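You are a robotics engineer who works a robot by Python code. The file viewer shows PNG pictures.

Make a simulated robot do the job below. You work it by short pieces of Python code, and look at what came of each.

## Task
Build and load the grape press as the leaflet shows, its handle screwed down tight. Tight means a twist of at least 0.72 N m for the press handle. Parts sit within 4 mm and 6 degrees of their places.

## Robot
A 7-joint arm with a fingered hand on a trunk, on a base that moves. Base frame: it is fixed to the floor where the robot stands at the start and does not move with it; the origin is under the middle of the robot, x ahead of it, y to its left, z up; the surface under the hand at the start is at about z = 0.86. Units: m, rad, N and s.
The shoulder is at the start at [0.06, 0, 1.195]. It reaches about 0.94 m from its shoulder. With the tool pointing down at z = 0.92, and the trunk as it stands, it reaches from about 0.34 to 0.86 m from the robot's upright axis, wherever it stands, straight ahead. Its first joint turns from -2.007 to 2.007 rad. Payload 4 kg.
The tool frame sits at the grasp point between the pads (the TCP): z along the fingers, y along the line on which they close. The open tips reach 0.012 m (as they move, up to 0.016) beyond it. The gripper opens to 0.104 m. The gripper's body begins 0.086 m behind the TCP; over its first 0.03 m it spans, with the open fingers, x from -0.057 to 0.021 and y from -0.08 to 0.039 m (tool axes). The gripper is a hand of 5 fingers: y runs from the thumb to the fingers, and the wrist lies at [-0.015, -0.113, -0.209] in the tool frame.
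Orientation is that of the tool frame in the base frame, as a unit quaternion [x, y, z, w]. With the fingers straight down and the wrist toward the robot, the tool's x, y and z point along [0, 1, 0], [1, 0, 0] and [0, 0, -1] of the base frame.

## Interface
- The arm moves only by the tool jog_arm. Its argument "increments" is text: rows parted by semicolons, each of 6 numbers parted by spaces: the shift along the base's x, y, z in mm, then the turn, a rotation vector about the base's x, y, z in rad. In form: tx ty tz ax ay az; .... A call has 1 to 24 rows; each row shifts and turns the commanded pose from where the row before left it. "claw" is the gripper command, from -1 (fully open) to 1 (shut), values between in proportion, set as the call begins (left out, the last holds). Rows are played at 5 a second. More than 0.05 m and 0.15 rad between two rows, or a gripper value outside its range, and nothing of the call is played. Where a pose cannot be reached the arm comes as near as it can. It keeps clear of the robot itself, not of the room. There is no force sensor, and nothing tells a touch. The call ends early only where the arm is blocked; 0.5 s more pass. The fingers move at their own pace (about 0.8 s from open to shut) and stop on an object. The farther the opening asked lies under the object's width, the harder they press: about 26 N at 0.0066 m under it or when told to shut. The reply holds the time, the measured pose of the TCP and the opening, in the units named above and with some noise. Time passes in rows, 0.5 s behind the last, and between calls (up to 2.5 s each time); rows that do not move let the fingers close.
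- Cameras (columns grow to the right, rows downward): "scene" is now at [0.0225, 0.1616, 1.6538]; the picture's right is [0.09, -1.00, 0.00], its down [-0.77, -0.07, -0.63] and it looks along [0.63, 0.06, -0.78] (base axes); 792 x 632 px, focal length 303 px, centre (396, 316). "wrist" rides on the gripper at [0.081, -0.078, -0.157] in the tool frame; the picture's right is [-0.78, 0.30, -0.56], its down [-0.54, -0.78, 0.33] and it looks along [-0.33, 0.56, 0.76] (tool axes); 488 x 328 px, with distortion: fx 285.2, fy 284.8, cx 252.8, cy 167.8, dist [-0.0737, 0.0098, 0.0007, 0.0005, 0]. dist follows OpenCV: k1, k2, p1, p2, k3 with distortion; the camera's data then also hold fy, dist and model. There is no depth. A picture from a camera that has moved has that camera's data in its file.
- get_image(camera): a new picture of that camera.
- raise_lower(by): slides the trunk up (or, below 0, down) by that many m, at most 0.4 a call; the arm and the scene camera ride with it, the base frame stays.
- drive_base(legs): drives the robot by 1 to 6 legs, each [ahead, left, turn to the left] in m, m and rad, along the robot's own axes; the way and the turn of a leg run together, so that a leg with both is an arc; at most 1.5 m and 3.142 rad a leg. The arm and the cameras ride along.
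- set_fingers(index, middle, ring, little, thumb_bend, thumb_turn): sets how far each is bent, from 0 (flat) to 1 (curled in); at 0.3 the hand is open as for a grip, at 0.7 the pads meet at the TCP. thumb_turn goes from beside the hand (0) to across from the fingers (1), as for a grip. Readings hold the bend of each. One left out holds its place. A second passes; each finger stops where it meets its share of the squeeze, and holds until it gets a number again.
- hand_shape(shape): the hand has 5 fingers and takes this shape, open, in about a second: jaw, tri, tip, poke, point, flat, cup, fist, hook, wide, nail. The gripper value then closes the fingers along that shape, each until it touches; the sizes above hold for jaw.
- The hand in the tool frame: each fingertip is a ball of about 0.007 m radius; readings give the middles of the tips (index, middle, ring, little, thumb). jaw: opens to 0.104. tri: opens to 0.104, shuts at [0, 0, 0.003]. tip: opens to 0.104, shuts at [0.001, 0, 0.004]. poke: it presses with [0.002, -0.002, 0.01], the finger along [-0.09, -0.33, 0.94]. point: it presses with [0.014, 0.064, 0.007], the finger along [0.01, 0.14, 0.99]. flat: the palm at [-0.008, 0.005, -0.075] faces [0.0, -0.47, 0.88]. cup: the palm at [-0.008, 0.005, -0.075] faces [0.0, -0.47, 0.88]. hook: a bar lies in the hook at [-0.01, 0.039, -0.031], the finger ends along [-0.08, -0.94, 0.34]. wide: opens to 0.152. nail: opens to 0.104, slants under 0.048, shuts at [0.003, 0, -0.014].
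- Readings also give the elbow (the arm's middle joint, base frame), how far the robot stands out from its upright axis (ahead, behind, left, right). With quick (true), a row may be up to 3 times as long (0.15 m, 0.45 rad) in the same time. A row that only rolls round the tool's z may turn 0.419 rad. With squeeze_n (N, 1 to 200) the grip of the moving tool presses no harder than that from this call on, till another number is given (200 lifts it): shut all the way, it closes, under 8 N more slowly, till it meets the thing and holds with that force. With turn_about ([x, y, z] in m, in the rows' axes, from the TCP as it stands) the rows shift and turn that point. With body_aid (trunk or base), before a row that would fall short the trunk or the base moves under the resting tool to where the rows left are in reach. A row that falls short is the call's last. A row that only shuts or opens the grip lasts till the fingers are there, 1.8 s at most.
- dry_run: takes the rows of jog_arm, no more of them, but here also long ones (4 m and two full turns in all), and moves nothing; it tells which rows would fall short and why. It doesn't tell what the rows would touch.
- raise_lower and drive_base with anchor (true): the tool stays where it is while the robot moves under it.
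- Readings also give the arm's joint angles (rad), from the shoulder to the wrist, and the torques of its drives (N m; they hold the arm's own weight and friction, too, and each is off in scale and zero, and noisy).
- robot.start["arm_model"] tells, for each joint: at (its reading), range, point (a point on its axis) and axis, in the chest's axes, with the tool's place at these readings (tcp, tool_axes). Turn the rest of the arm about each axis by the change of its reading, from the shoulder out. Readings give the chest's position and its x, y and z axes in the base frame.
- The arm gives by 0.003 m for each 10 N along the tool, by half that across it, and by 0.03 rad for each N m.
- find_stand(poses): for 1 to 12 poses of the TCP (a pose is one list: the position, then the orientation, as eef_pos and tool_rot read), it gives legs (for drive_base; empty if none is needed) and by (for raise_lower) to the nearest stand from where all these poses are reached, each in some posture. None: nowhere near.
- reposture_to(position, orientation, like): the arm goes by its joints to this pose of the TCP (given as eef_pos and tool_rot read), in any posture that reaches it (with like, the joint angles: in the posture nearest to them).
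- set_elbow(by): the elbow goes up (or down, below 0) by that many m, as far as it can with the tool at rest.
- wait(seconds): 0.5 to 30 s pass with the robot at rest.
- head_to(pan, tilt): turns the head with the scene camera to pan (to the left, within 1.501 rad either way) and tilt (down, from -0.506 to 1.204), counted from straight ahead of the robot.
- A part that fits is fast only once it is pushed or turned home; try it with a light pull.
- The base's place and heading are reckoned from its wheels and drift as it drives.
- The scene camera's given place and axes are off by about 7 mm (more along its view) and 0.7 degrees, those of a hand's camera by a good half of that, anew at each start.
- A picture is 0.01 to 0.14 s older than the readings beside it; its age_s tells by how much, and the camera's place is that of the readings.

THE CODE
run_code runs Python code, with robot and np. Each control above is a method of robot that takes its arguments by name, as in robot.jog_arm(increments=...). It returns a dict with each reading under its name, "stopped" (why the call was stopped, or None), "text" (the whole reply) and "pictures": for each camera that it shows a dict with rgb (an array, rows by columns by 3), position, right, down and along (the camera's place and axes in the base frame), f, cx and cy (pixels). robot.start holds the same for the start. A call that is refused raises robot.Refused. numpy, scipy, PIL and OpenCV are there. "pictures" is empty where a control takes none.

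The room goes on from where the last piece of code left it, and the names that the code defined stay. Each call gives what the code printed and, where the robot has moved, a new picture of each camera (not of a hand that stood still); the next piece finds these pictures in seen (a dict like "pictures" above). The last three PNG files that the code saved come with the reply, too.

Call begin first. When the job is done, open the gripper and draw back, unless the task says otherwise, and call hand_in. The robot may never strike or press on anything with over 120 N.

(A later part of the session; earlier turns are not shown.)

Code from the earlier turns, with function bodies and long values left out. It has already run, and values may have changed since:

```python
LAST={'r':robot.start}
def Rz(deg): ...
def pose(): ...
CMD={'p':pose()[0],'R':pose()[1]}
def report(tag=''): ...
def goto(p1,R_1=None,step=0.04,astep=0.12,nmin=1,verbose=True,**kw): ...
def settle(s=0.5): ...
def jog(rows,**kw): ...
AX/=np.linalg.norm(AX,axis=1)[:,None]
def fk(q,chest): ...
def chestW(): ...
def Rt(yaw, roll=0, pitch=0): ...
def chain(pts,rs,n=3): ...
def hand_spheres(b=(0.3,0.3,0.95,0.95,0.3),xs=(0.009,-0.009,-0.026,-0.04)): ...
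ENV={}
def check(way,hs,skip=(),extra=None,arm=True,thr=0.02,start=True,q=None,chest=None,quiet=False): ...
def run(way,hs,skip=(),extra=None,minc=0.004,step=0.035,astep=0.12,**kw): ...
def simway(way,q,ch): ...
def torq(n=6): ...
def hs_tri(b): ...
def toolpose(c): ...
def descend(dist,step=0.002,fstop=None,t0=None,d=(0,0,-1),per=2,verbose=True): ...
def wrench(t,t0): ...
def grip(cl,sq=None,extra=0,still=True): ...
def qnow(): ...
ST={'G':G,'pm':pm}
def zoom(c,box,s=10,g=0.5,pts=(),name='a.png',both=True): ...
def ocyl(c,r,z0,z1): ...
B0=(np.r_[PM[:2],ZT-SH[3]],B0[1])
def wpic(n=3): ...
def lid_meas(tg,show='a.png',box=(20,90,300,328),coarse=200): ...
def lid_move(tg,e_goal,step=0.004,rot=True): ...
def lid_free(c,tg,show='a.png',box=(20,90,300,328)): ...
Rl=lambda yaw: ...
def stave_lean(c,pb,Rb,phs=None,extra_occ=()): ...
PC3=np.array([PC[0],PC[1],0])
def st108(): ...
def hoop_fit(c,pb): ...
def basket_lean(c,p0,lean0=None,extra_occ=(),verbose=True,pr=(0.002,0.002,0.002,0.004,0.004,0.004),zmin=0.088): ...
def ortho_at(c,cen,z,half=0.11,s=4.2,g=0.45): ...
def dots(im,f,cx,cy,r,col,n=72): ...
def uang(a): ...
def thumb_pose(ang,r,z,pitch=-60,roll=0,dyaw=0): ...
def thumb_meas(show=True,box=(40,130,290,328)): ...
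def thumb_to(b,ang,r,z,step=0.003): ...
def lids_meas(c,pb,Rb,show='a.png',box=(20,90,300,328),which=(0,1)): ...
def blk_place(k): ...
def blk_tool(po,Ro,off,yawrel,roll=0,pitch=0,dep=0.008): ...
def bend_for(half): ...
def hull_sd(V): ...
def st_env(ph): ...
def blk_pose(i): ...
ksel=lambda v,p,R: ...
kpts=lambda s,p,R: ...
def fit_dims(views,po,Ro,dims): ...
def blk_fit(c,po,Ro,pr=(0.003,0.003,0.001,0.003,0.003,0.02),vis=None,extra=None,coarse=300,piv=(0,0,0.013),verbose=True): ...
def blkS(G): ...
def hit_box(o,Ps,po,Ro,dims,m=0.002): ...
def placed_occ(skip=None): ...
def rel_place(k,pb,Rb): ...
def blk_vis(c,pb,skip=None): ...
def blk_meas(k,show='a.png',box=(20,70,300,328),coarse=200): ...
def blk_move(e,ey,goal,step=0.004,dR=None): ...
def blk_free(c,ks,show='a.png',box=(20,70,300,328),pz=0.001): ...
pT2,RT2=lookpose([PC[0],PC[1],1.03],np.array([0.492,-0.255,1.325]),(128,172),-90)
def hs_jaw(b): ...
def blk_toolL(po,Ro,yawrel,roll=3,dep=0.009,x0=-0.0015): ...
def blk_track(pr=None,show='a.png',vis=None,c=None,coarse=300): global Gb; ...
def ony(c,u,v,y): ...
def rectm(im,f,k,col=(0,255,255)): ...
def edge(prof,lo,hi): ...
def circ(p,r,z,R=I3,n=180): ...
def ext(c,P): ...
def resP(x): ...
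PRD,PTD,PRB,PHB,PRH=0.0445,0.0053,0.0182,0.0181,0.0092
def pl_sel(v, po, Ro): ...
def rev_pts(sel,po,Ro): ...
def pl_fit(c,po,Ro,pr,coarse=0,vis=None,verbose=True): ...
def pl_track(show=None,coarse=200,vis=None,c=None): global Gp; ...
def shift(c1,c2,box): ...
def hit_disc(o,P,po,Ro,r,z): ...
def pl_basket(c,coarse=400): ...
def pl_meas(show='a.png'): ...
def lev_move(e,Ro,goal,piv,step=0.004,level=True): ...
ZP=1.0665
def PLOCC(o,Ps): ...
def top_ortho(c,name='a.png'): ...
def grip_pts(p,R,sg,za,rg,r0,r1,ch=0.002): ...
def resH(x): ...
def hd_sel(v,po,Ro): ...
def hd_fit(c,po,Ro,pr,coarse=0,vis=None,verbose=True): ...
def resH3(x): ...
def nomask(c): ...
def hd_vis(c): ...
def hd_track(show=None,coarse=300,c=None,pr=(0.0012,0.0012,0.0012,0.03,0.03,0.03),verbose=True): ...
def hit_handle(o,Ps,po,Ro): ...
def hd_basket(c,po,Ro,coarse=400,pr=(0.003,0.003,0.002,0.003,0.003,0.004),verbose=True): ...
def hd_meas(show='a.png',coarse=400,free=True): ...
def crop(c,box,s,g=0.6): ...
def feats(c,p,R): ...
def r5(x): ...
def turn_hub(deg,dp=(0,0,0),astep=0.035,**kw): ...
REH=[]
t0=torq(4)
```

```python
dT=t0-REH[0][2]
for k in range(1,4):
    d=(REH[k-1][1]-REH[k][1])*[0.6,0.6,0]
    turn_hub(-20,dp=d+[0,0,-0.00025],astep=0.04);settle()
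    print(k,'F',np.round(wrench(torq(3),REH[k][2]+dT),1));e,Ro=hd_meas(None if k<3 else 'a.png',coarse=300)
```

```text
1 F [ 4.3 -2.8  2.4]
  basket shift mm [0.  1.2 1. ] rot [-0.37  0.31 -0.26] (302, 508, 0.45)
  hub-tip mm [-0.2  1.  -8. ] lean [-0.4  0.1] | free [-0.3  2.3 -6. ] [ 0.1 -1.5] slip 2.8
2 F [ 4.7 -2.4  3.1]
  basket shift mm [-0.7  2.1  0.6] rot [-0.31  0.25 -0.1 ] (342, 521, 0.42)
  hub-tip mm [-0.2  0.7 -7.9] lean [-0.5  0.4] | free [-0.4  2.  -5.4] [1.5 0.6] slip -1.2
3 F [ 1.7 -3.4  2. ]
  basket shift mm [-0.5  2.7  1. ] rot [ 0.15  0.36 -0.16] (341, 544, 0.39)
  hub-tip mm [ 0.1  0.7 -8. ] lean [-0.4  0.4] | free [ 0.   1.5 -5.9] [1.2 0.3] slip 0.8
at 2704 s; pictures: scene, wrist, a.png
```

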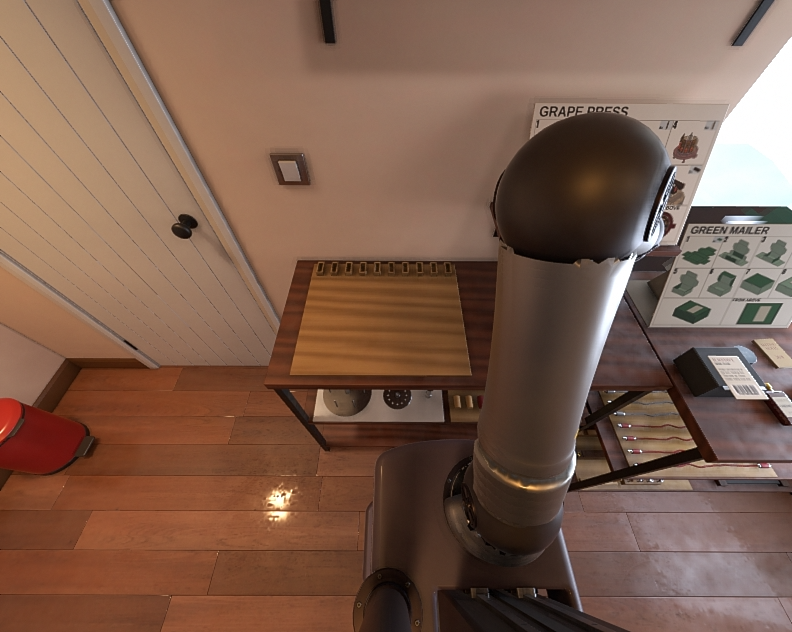

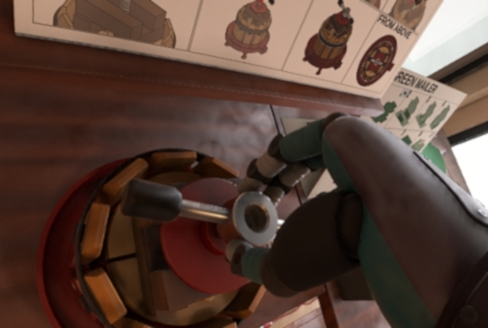

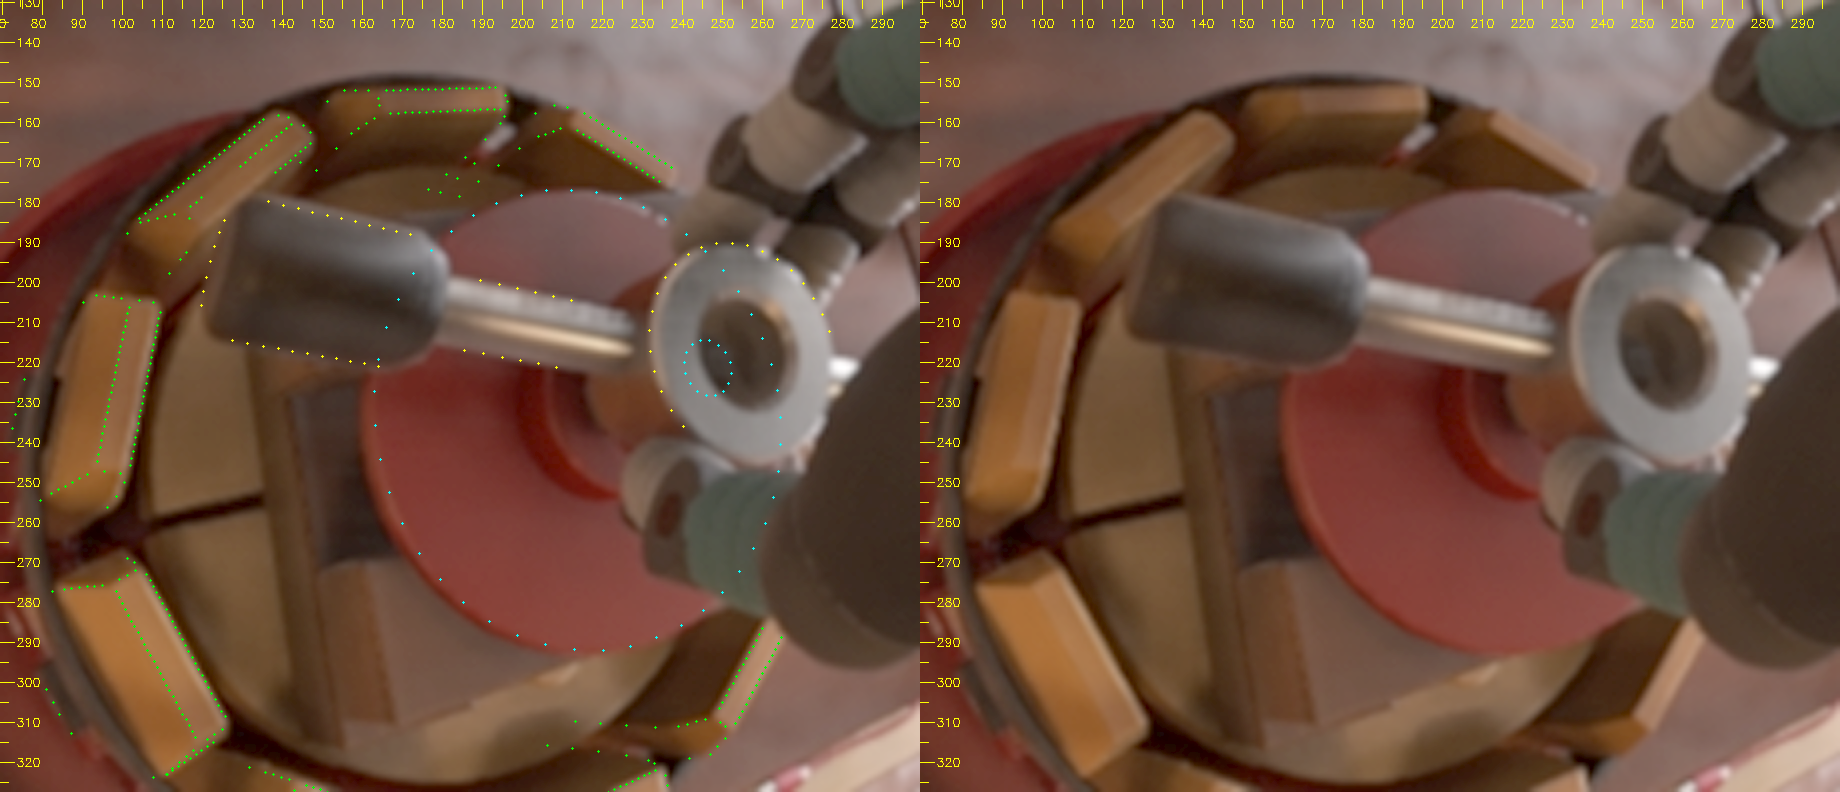

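```python
F=np.array([1.7,-3.4,2.0])
for k in range(4,8):
    d=(REH[k-1][1]-REH[k][1])*[0.4,0.4,0]+np.clip(F*[1,1,0]*0.00025,-0.0008,0.0008)
    turn_hub(-20,dp=d+[0,0,-0.00035],astep=0.04);settle()
    F=wrench(torq(3),REH[k][2]+dT);print(k,'F',np.round(F,1));e,Ro=hd_meas(None if k<7 else 'a.png',coarse=300)
```

```text
4 F [ 0.8 -2.6  2.3]
  basket shift mm [-0.8  2.9 -0.4] rot [-0.21  0.51 -0.15] (340, 506, 0.4)
  hub-tip mm [ 0.4  0.7 -7.8] lean [-0.2  0.4] | free [ 0.8  3.6 -3.5] [ 0.8 -1.2] slip 0.5
5 F [-0.9 -4.   2.1]
  basket shift mm [-0.4  1.7  0.7] rot [-0.43  0.55 -0.3 ] (325, 521, 0.49)
  hub-tip mm [ 0.4  0.6 -8.1] lean [0.1 0.6] | free [ 1.3  2.1 -5.5] [ 0.2 -0.6] slip 0.7
6 F [0.4 0.2 2.7]
  basket shift mm [-0.1  3.5 -0.5] rot [-0.39  0.54 -0.22] (341, 493, 0.48)
  hub-tip mm [-0.2 -0.2 -8.3] lean [0.2 0.3] | free [ 1.7  1.3 -5.6] [ 0.1 -0.7] slip 0.4
7 F [-1.1  1.4  0.5]
  basket shift mm [-0.1  2.9  0.5] rot [-0.31  0.55 -0.38] (336, 530, 0.46)
  hub-tip mm [ 0.5 -0.8 -8.3] lean [0.1 0.4] | free [ 1.7  0.7 -6.4] [ 0.4 -1.3] slip 2.1
at 2721 s; pictures: scene, wrist, a.png
```

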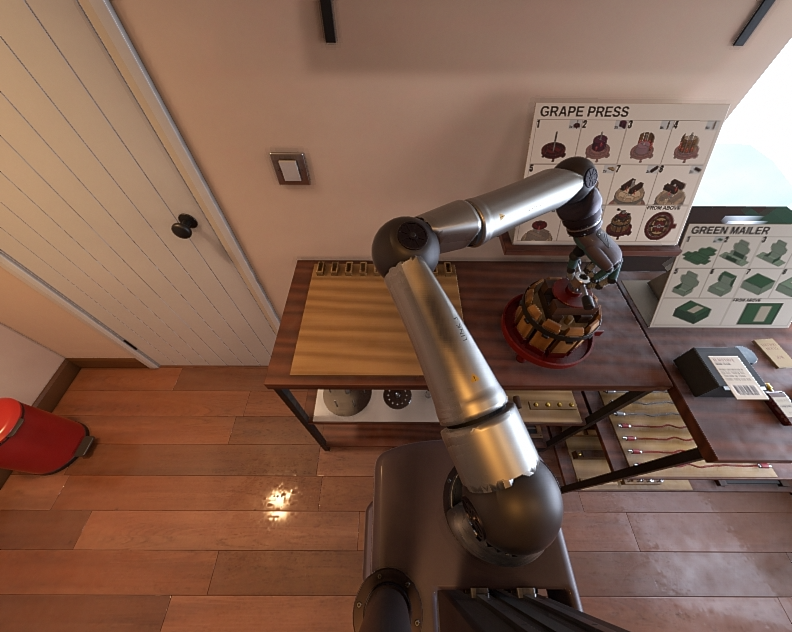

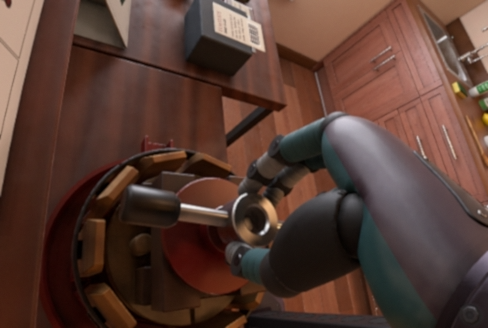

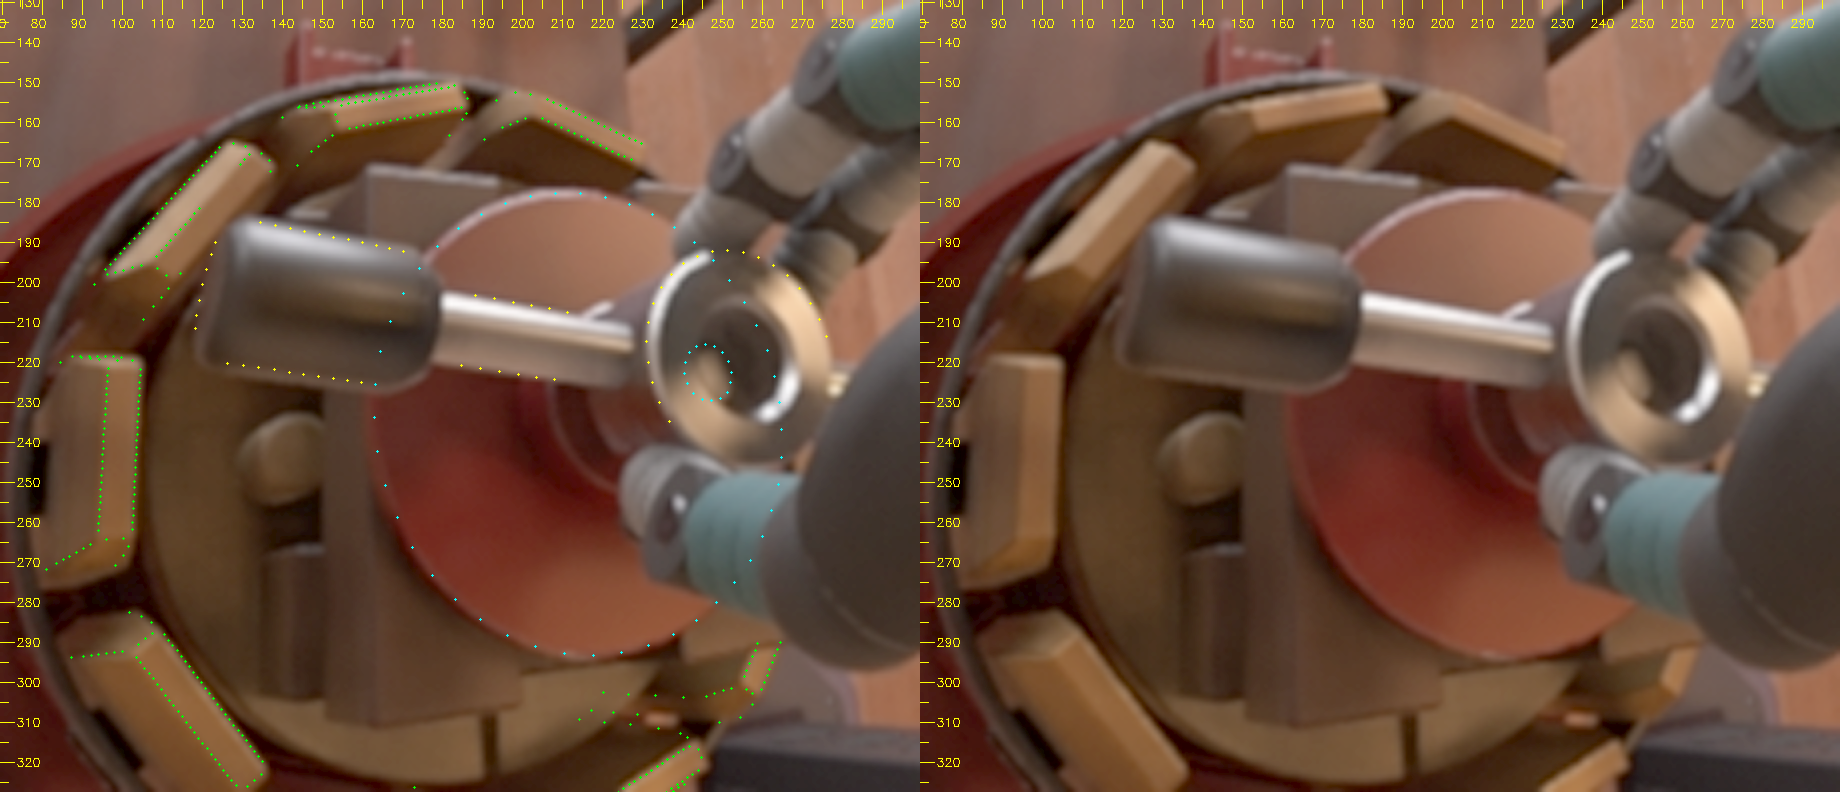

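```python
t1=torq(4);cA=wpic(4);pA=CMD['p'].copy()
for i in range(7):
    jog([[0,0,1,0,0,0]]);F=wrench(torq(3),t1);print(i+1,np.round(F,1))
    if F[2]<-5.5: break
e,Ro=hd_meas()
print('plate rim shift',shift(cA,ST['c'],(160,235,215,300)),'hub',shift(cA,ST['c'],(236,200,272,240)))
```

```text
1 [-0.6  0.4 -0.2]
2 [-0.5  0.7 -2.7]
3 [-0.5  0.6 -5.7]
  basket shift mm [-0.2  3.8  0.7] rot [-0.25  0.55 -0.43] (334, 529, 0.46)
  hub-tip mm [ 0.3 -0.9 -7.5] lean [0.1 0.3] | free [-0.5  0.3 -8.4] [-1.6  0.2] slip 1.7
plate rim shift [-0.46  0.11] hub [-0.61  0.5 ]
at 2729 s; pictures: scene, wrist, a.png
```

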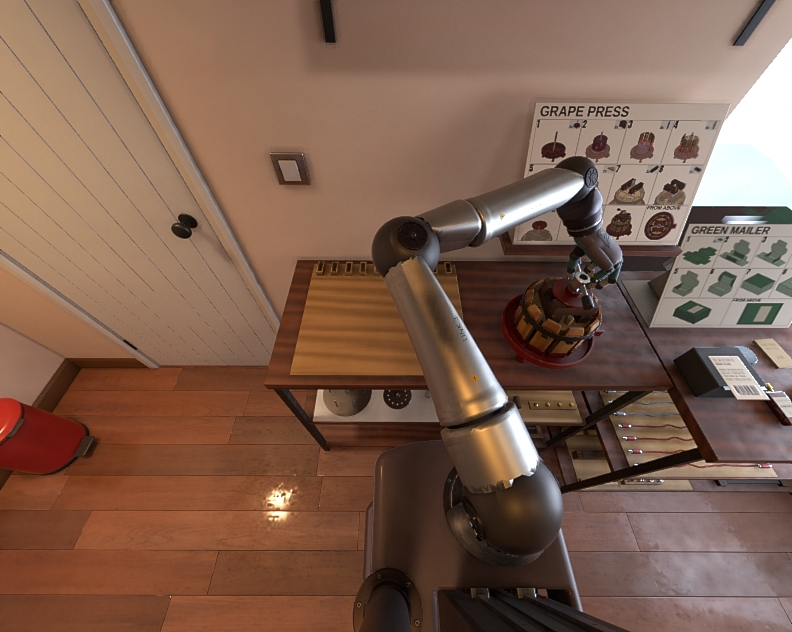

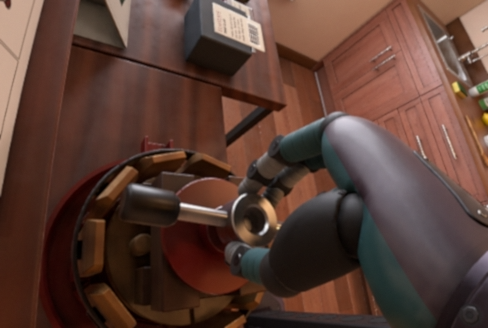

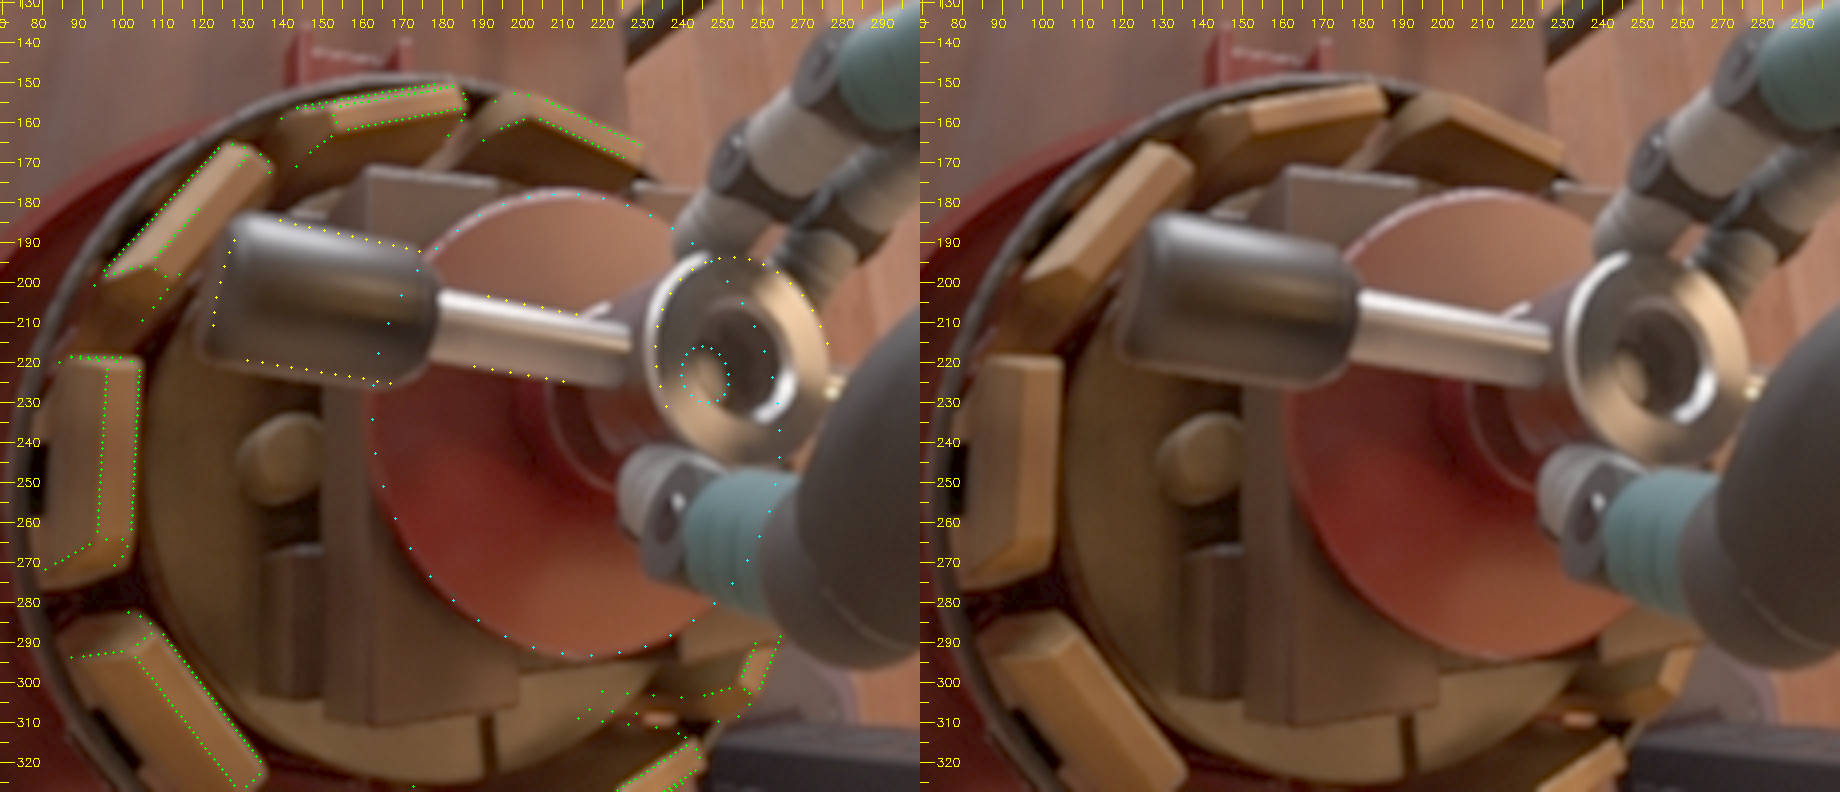

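```python
jog([[0,0,-1,0,0,0]]*2);settle();print(np.round(wrench(torq(3),t1),1))
grip(0.2);grip(-0.15)
goto(CMD['p']+[0,0,0.02],step=0.003,verbose=False)
goto(CMD['p']+[0,0,0.035],step=0.008)
HS=hs_tri(0.47)
ENV['hdisc']=ocyl(PC3[:2],0.081,1.085,1.124)
way=[([0.47,-0.278,1.175],Rt(-95)),(pT2+[0,0,0.02],RT2)]
run(way,HS,step=0.015,astep=0.06);settle()
c=wpic(5);cT10=c
zoom(c,(10,55,270,290),3.5,0.55,[],name='a.png')
```

```text
[-0.2 -2.3 -1.8]
grip w 0.0409 [0.53, 0.54, 0.95, 0.96, 0.55, 1.0] [[9.3, 27.4, 3.9], [-7.9, 28.0, 4.0], [-25.1, -7.3, -56.3], [-35.7, -7.8, -62.0], [0.1, -28.8, 2.8]]
grip w 0.0584 [0.47, 0.47, 0.95, 0.96, 0.48, 1.0] [[9.3, 36.6, 4.4], [-8.6, 36.8, 4.3], [-25.1, -7.3, -56.3], [-35.7, -7.8, -62.0], [-0.1, -37.9, 3.6]]
 cmd [ 0.4932 -0.2735  1.1611] err mm [-0.7 -4.1 11.1] deg [-0.4 -0.1  0.6] w 0.0584 q [-0.39  1.12 -1.61  1.36  0.55  1.39  1.09]
clearance: {} ik err 0.0000 margin 0.63 minq6 0.97 q [-0.36  0.58 -1.36  1.69  0.41  1.05  0.53]
 cmd [ 0.4113 -0.28    1.1701] err mm [ 1.2 -5.2  8. ] deg [-0.4 -0.4  0. ] w 0.0584 q [-0.38  0.68 -1.49  1.67  0.56  1.13  0.41]
at 2742 s; pictures: scene, wrist, a.png
```

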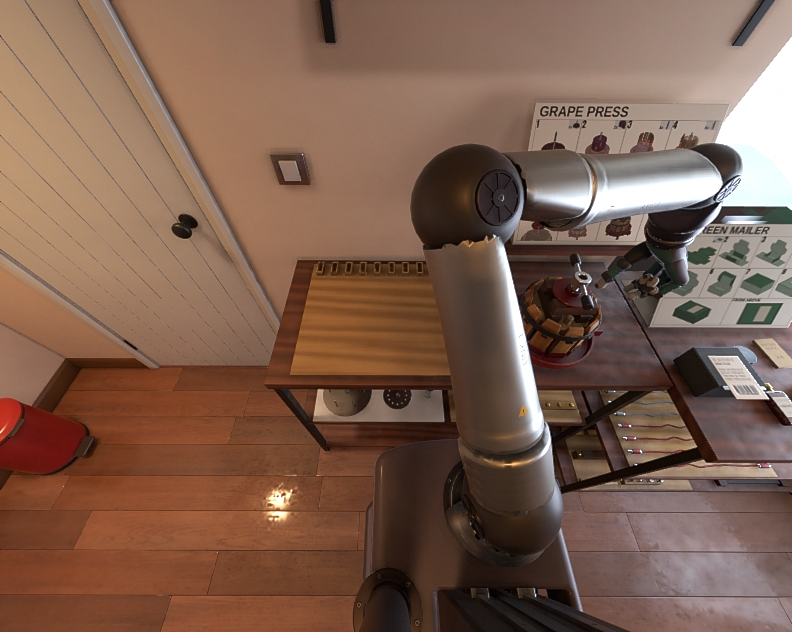

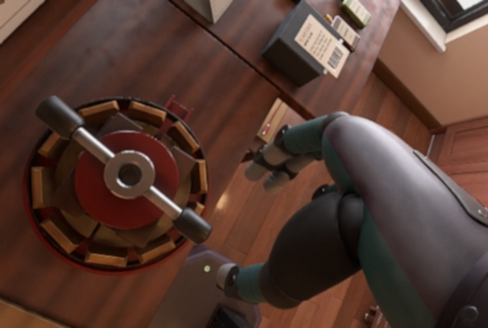

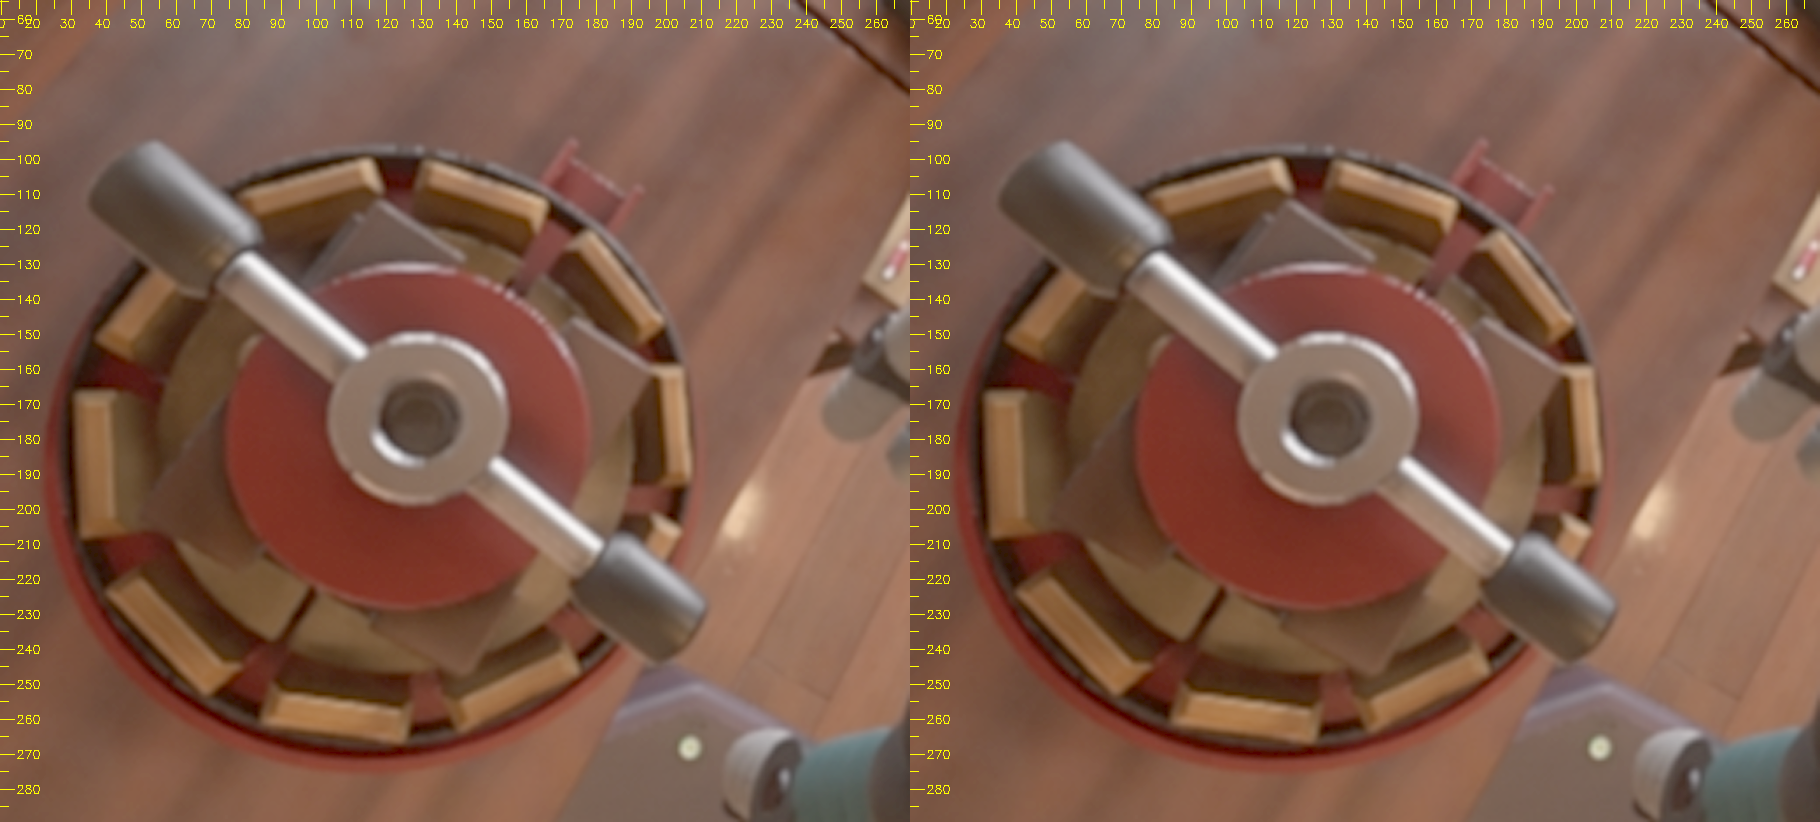

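```python
ZB=ZP+PHB   # boss top
def hd_on(c,ang,z,sa=0.15,sz=0.002,show=None,box=(10,55,270,290),coarse=400):
    po=np.r_[ST['pb'][:2],z+ST['pb'][2]-B0[0][2]]
    pb,Rb,Ps=hd_basket(c,po,Rz(ang),coarse=coarse);po=np.r_[pb[:2],z+pb[2]-B0[0][2]]
    pf,Rf,P=hd_fit(c,po,Rz(ang),(0.0005,0.0005,sz,0.002,0.002,sa),coarse=600,verbose=False);x=Rf.apply([1,0,0]);a=np.degrees(np.arctan2(x[1],x[0]));a=ang+(a-ang+180)%360-180
    zz=pf[2]-(pb[2]-B0[0][2]);print('  handle angle %.1f  gap to boss %.1f mm  off-axis'%(a,(zz-ZB)*1000),np.round((pf-pb)[:2]*1000,1),len(P))
    if show: zoom(c,box,3.5,0.55,[(Ps,(0,255,0)),(P,(255,255,0))],name=show)
    return a,zz
HA,HZ=hd_on(c,-10,1.103,show='a.png')
r=robot.hand_shape(shape='poke');r=settle(1.0)
print(r['bend'],np.round(np.array(r['fingertips'])*1000,1).tolist())
```

```text
basket shift mm [-1.8  1.7 -0.9] rot [ 0.05  0.28 -0.03] (474, 607, 0.43)
  handle angle -9.1  gap to boss 18.0 mm  off-axis [0.7 0.4] 118
[0.71, 0.93, 0.95, 0.96, 1.0, 1.0] [[3.4, -1.8, 1.9], [-8.8, -4.2, -46.8], [-25.5, -7.2, -54.8], [-36.7, -8.1, -61.9], [5.7, -2.7, -40.7]]
at 2745 s; pictures: scene, wrist, a.png
```

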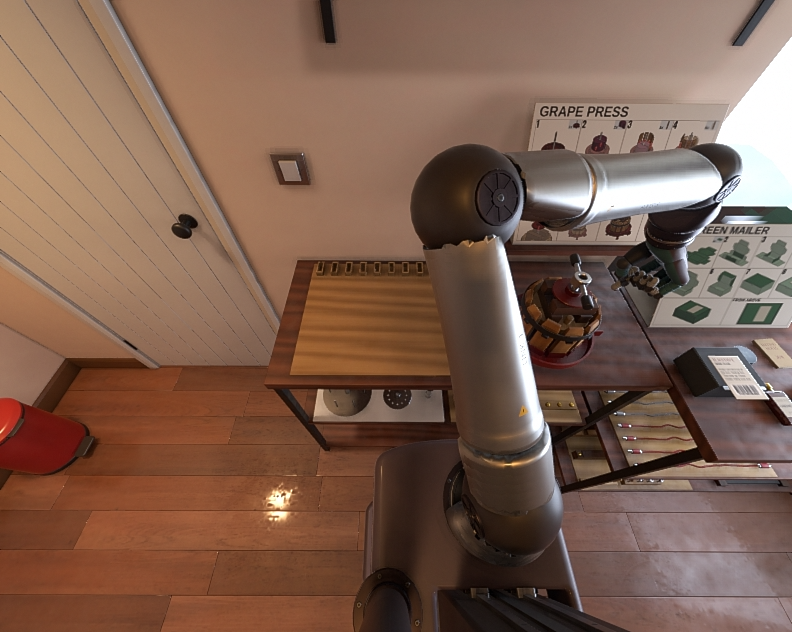

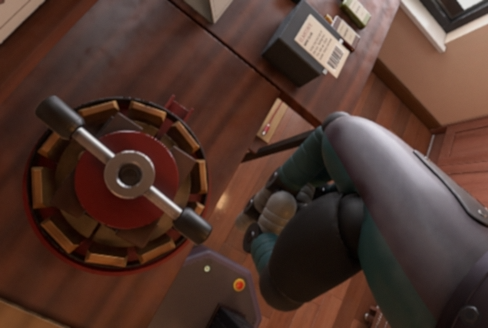

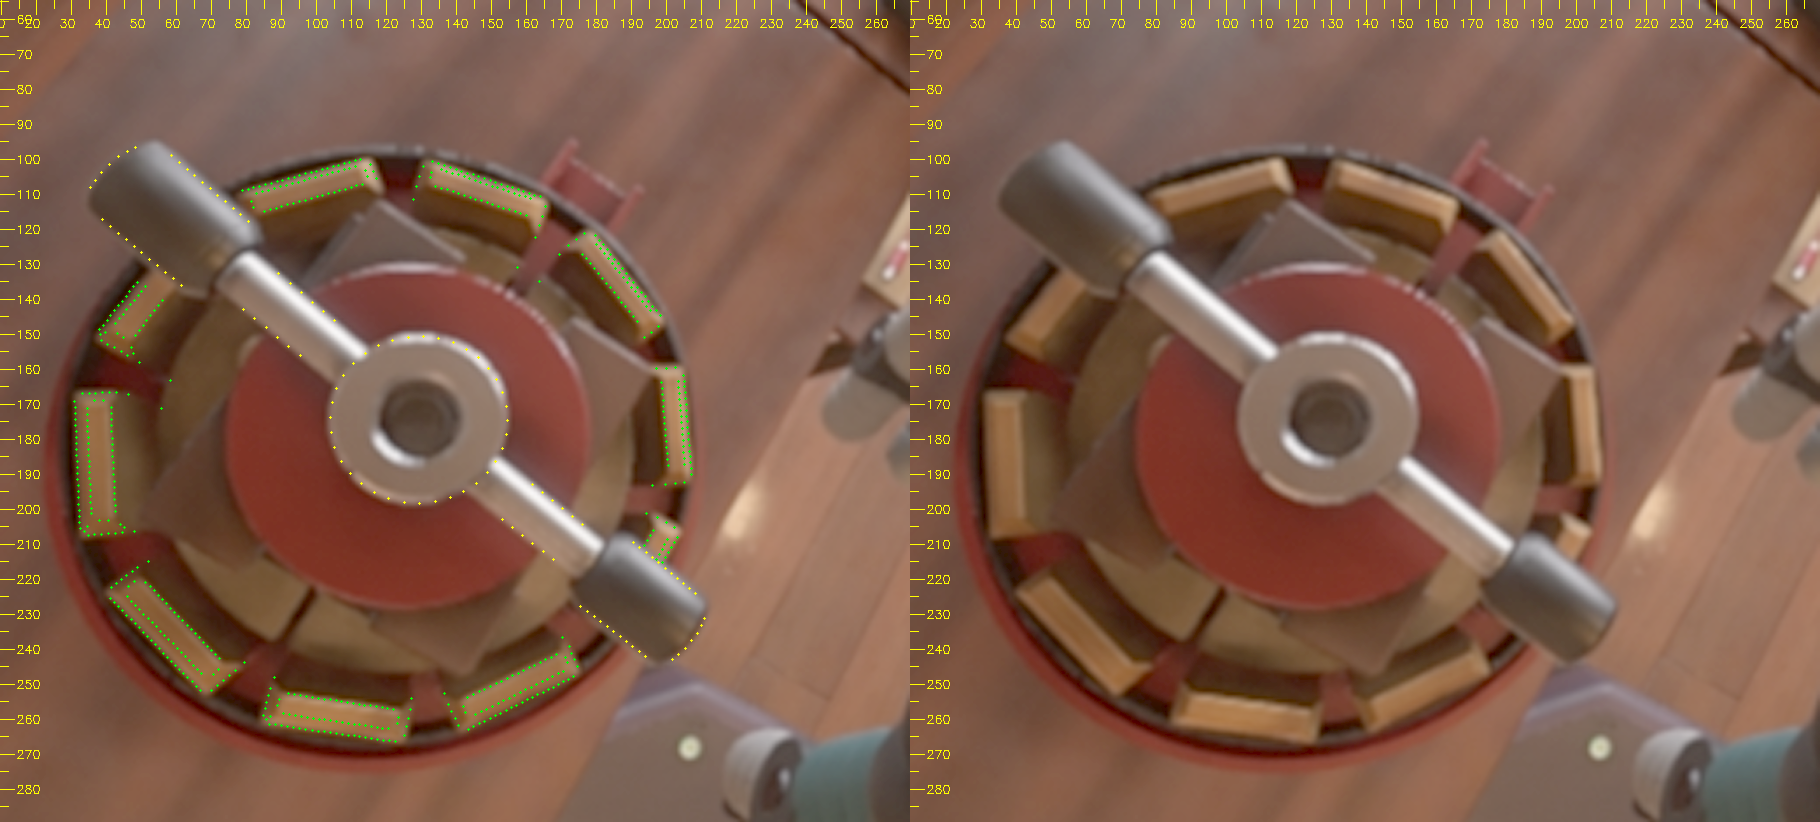

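```python
goto(CMD['p']+[0,0,0.015],step=0.008,verbose=False)
r=robot.hand_shape(shape='point');r=settle(1.5)
print(r['bend'],np.round(np.array(r['fingertips'])*1000,1).tolist())
TI=np.array(r['fingertips'])[0]
S_,L_=hand_spheres((0.3,0.93,0.95,0.96,1.0));k=L_!='index'
ind=np.array(chain([[0.011,0.032,-0.080],[0.012,0.054,-0.038],[0.013,0.061,-0.017],TI],[0.011,0.0095,0.008,0.007]))
HSP=(np.vstack([S_[k],ind]),np.r_[L_[k],['index']*len(ind)])
def fpose(ang,r,z,R):
    a=np.radians(ang);return np.r_[AX[:2]+r*np.array([np.cos(a),np.sin(a)]),z]-R.apply(TI),R
AX=np.array([0.4915,-0.2765])
for yw in (-60,-75,-90):
  for pt_ in (0,):
    R=Rt(yw,0,pt_);w=[fpose(a,0.062,1.097,R) for a in range(90,-271,-45)]
    o,q=simway([w[0]]+w,np.array([-0.6,0.7,-1.2,1.75,0.1,0.7,1.0]),chestW());print(yw,pt_)
    for s in o[1:]: print('   ',s)
    check(w,HSP,skip=('hdisc',),start=False,q=q,thr=0.04)
```

```text
[0.29, 1.0, 1.0, 1.0, 0.98, 0.87] [[13.4, 63.1, 0.1], [-10.4, -6.9, -57.8], [-24.8, -11.1, -62.6], [-37.3, -10.0, -66.9], [18.3, 30.7, -26.5]]
Traceback (most recent call last):
  File "code421", line 14, in <module>
    o,q=simway([w[0]]+w,np.array([-0.6,0.7,-1.2,1.75,0.1,0.7,1.0]),chestW());print(yw,pt_)
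        ~~~~~~^^^^^^^^^^^^^^^^^^^^^^^^^^^^^^^^^^^^^^^^^^^^^^^^^^^^^^^^^^^^^^
  File "code43", line 8, in simway
    if k==0: q=ik(pa,Ra,ch,q,it=14)[0]
               ~~^^^^^^^^^^^^^^^^^^
  File "code24", line 16, in ik
    pp,RR,pts,axs=fk(q,chest)
                  ~~^^^^^^^^^
  File "code24", line 9, in fk
    pts.append(R@PT[i]+t);axs.append(R@AX[i])
                                     ~^~~~~~
ValueError: matmul: Input operand 1 does not have enough dimensions (has 0, gufunc core with signature (n?,k),(k,m?)->(n?,m?) requires 1)
at 2749 s; pictures: scene, wrist
```

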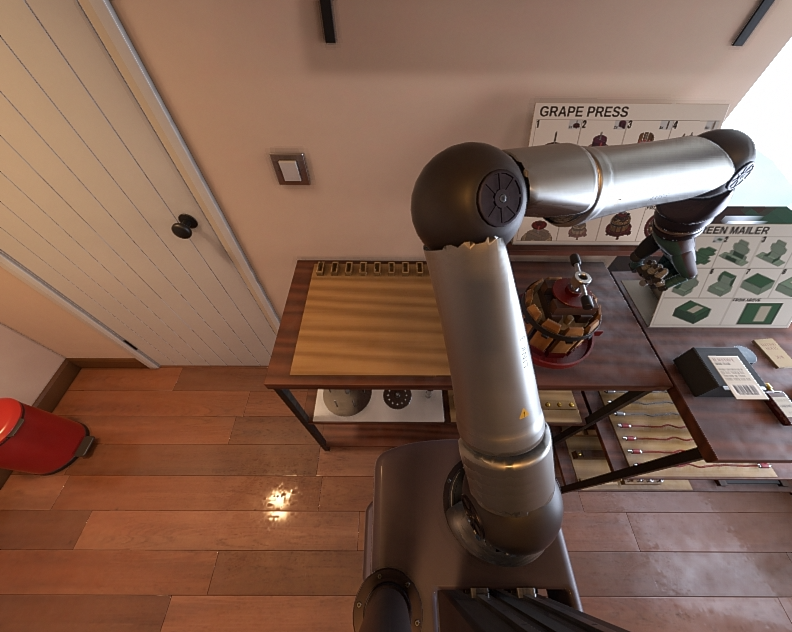

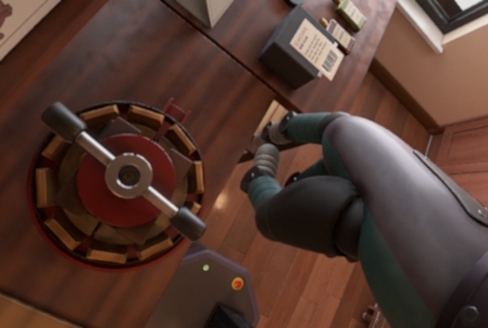

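```python
am_=robot.start['arm_model']
AX=np.array(am_['axis'],float);AX/=np.linalg.norm(AX,axis=1)[:,None]
print(fk(qnow(),chestW())[0],pose()[0])
SPA=np.array([0.4915,-0.2765])
def fpose(ang,r,z,R):
    a=np.radians(ang);return np.r_[SPA+r*np.array([np.cos(a),np.sin(a)]),z]-R.apply(TI),R
```

```text
[ 0.4103 -0.2845  1.1965] [ 0.4129 -0.2853  1.1952]
at 2749 s; pictures: none, as the robot has not moved
```

```python
S_,L_=hand_spheres((0.3,1.0,1.0,1.0,0.7));k=(L_!='index')&(L_!='thumb')
th=np.array(chain([[0.008,-0.027,-0.098],[0.014,-0.018,-0.07],[0.019,-0.008,-0.048],[0.02,0.012,-0.034],[0.0183,0.0307,-0.0265]],[0.011,0.015,0.012,0.009,0.007]))
HSP=(np.vstack([S_[k],ind,th]),np.r_[L_[k],['index']*len(ind),['thumb']*len(th)])
for yw in (-60,-75,-90):
    R=Rt(yw,0,4);w=[fpose(a,0.062,1.094,R) for a in range(90,-271,-45)]
    o,q=simway([w[0]]+w,np.array([-0.6,0.7,-1.2,1.75,0.1,0.7,1.0]),chestW());print(yw)
    for s in o[1:]: print('   ',s)
    check(w,HSP,skip=('hdisc',),start=False,q=q,thr=0.05)
```

```text
-60
    [1] amp 2.2 mg 0.64 q6min 0.49 e 0.000 q [-0.54  0.48 -1.03  1.9   0.09  0.52  0.64]
    [2] amp 2.2 mg 0.78 q6min 0.52 e 0.000 q [-0.32  0.53 -0.91  1.79  0.16  0.52  0.52]
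    [3] amp 1.8 mg 0.82 q6min 0.49 e 0.000 q [-0.16  0.51 -0.84  1.79  0.19  0.49  0.39]
    [4] amp 1.2 mg 0.74 q6min 0.44 e 0.000 q [-0.11  0.42 -0.84  1.88  0.18  0.44  0.3 ]
    [5] amp 1.8 mg 0.62 q6min 0.39 e 0.000 q [-0.23  0.31 -0.96  2.03  0.08  0.39  0.34]
    [6] amp 3.5 mg 0.50 q6min 0.39 e 0.000 q [-0.59  0.23 -1.22  2.15 -0.11  0.39  0.57]
    [7] amp 2.2 mg 0.49 q6min 0.40 e 0.000 q [-0.83  0.27 -1.33  2.16 -0.15  0.44  0.74]
    [8] amp 1.6 mg 0.52 q6min 0.45 e 0.000 q [-0.73  0.37 -1.17  2.05 -0.05  0.48  0.75]
clearance: {'rod': (7, 'middle', 2), 'plate': (18, 'index', 3), 'bF': (22, 'index', 0), 'bN': (22, 'index', 4), 'boss': (31, 'index', 3), 'ledge': (47, 'index', 1), 'bR': (48, 'index', 2), 'bL': (48, 'index', 0)} ik err 0.0000 margin 0.49 minq6 0.39 q [-0.74  0.38 -1.18  2.05 -0.03  0.48  0.74]
-75
    [1] amp 1.9 mg 0.73 q6min 0.66 e 0.000 q [-0.62  0.63 -1.12  1.8   0.13  0.69  0.92]
    [2] amp 1.9 mg 0.88 q6min 0.69 e 0.000 q [-0.44  0.67 -1.03  1.7   0.17  0.69  0.82]
    [3] amp 1.4 mg 0.95 q6min 0.64 e 0.000 q [-0.31  0.64 -1.    1.7   0.18  0.64  0.72]
    [4] amp 1.4 mg 0.84 q6min 0.57 e 0.000 q [-0.3   0.56 -1.02  1.82  0.15  0.57  0.65]
    [5] amp 1.9 mg 0.68 q6min 0.51 e 0.000 q [-0.44  0.46 -1.14  1.97  0.08  0.51  0.68]
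    [6] amp 2.5 mg 0.57 q6min 0.52 e 0.000 q [-0.71  0.42 -1.32  2.09  0.01  0.52  0.81]
    [7] amp 1.5 mg 0.57 q6min 0.54 e 0.000 q [-0.87  0.48 -1.36  2.08  0.02  0.59  0.92]
    [8] amp 1.5 mg 0.60 q6min 0.60 e 0.000 q [-0.8   0.56 -1.25  1.96  0.08  0.65  0.95]
clearance: {'rod': (7, 'middle', 3), 'plate': (18, 'index', 3), 'bF': (22, 'index', 0), 'bN': (22, 'index', 4), 'boss': (31, 'index', 3), 'ledge': (47, 'index', 1), 'bR': (48, 'index', 2), 'bL': (48, 'index', 0)} ik err 0.0000 margin 0.57 minq6 0.51 q [-0.79  0.55 -1.24  1.96  0.06  0.65  0.97]
-90
    [1] amp 1.9 mg 0.86 q6min 0.86 e 0.000 q [-0.62  0.77 -1.16  1.66  0.19  0.9   1.14]
    [2] amp 1.7 mg 1.01 q6min 0.89 e 0.000 q [-0.46  0.81 -1.1   1.56  0.22  0.89  1.07]
    [3] amp 1.2 mg 1.07 q6min 0.84 e 0.000 q [-0.36  0.78 -1.09  1.58  0.22  0.84  0.98]
    [4] amp 1.5 mg 0.95 q6min 0.75 e 0.000 q [-0.36  0.71 -1.12  1.71  0.2   0.75  0.92]
    [5] amp 1.9 mg 0.78 q6min 0.69 e 0.000 q [-0.49  0.62 -1.21  1.87  0.15  0.69  0.93]
    [6] amp 1.9 mg 0.67 q6min 0.69 e 0.000 q [-0.71  0.59 -1.32  1.98  0.1   0.7   1.02]
    [7] amp 1.2 mg 0.67 q6min 0.72 e 0.000 q [-0.83  0.63 -1.34  1.96  0.12  0.77  1.11]
    [8] amp 1.6 mg 0.72 q6min 0.79 e 0.000 q [-0.78  0.71 -1.26  1.83  0.17  0.85  1.15]
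clearance: {'rod': (7, 'middle', 3), 'plate': (18, 'index', 3), 'bF': (22, 'index', 0), 'bN': (22, 'index', 4), 'boss': (31, 'index', 3), 'ledge': (47, 'index', 1), 'bR': (48, 'index', 2), 'bL': (48, 'index', 0)} ik err 0.0000 margin 0.67 minq6 0.69 q [-0.76  0.68 -1.22  1.83  0.11  0.85  1.2 ]
at 2749 s; pictures: none, as the robot has not moved
```

```python
RF=Rt(-75,0,4);RC=0.065
def off(n=3): return np.mean([(settle(),pose()[0]-CMD['p'])[1] for i in range(n)],0)
OF=off();print(OF)
p,R=fpose(50,RC,1.165,RF)
run([(p-OF,R)],HSP,step=0.015,astep=0.06);settle()
def fing(c):
    pt,Rt_=toolpose(c);ti=np.mean([LAST['r']['fingertips'][0]],0);q=pt+Rt_.apply(ti)-np.r_[ST['pb'][:2],ST['pb'][2]-B0[0][2]]
    return np.degrees(np.arctan2(q[1],q[0])),np.hypot(q[0],q[1]),q[2]
c=wpic(4);HA,HZ=hd_on(c,HA,HZ,sa=0.05,sz=0.001,show='a.png',box=(70,60,330,300));print(fing(c))
```

```text
[ 0.0016 -0.0053  0.0101]
clearance: {} ik err 0.0000 margin 0.86 minq6 0.89 q [-0.81  0.74 -1.47  1.74  0.41  0.89  0.66]
 cmd [ 0.5025 -0.1641  1.1594] err mm [-0.1 -4.3 10.4] deg [-0.1 -0.4  0.1] w 0.0002 q [-0.82  0.82 -1.57  1.74  0.55  0.94  0.53]
  basket shift mm [-1.1  2.8 -1.5] rot [0.04 0.11 0.07] (229, 256, 0.48)
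  handle angle -6.4  gap to boss 17.9 mm  off-axis [ 0.  -0.6] 54
(np.float64(50.863013357532), np.float64(0.06528667481147186), np.float64(1.1660414063153957))
at 2754 s; pictures: scene, wrist, a.png
```

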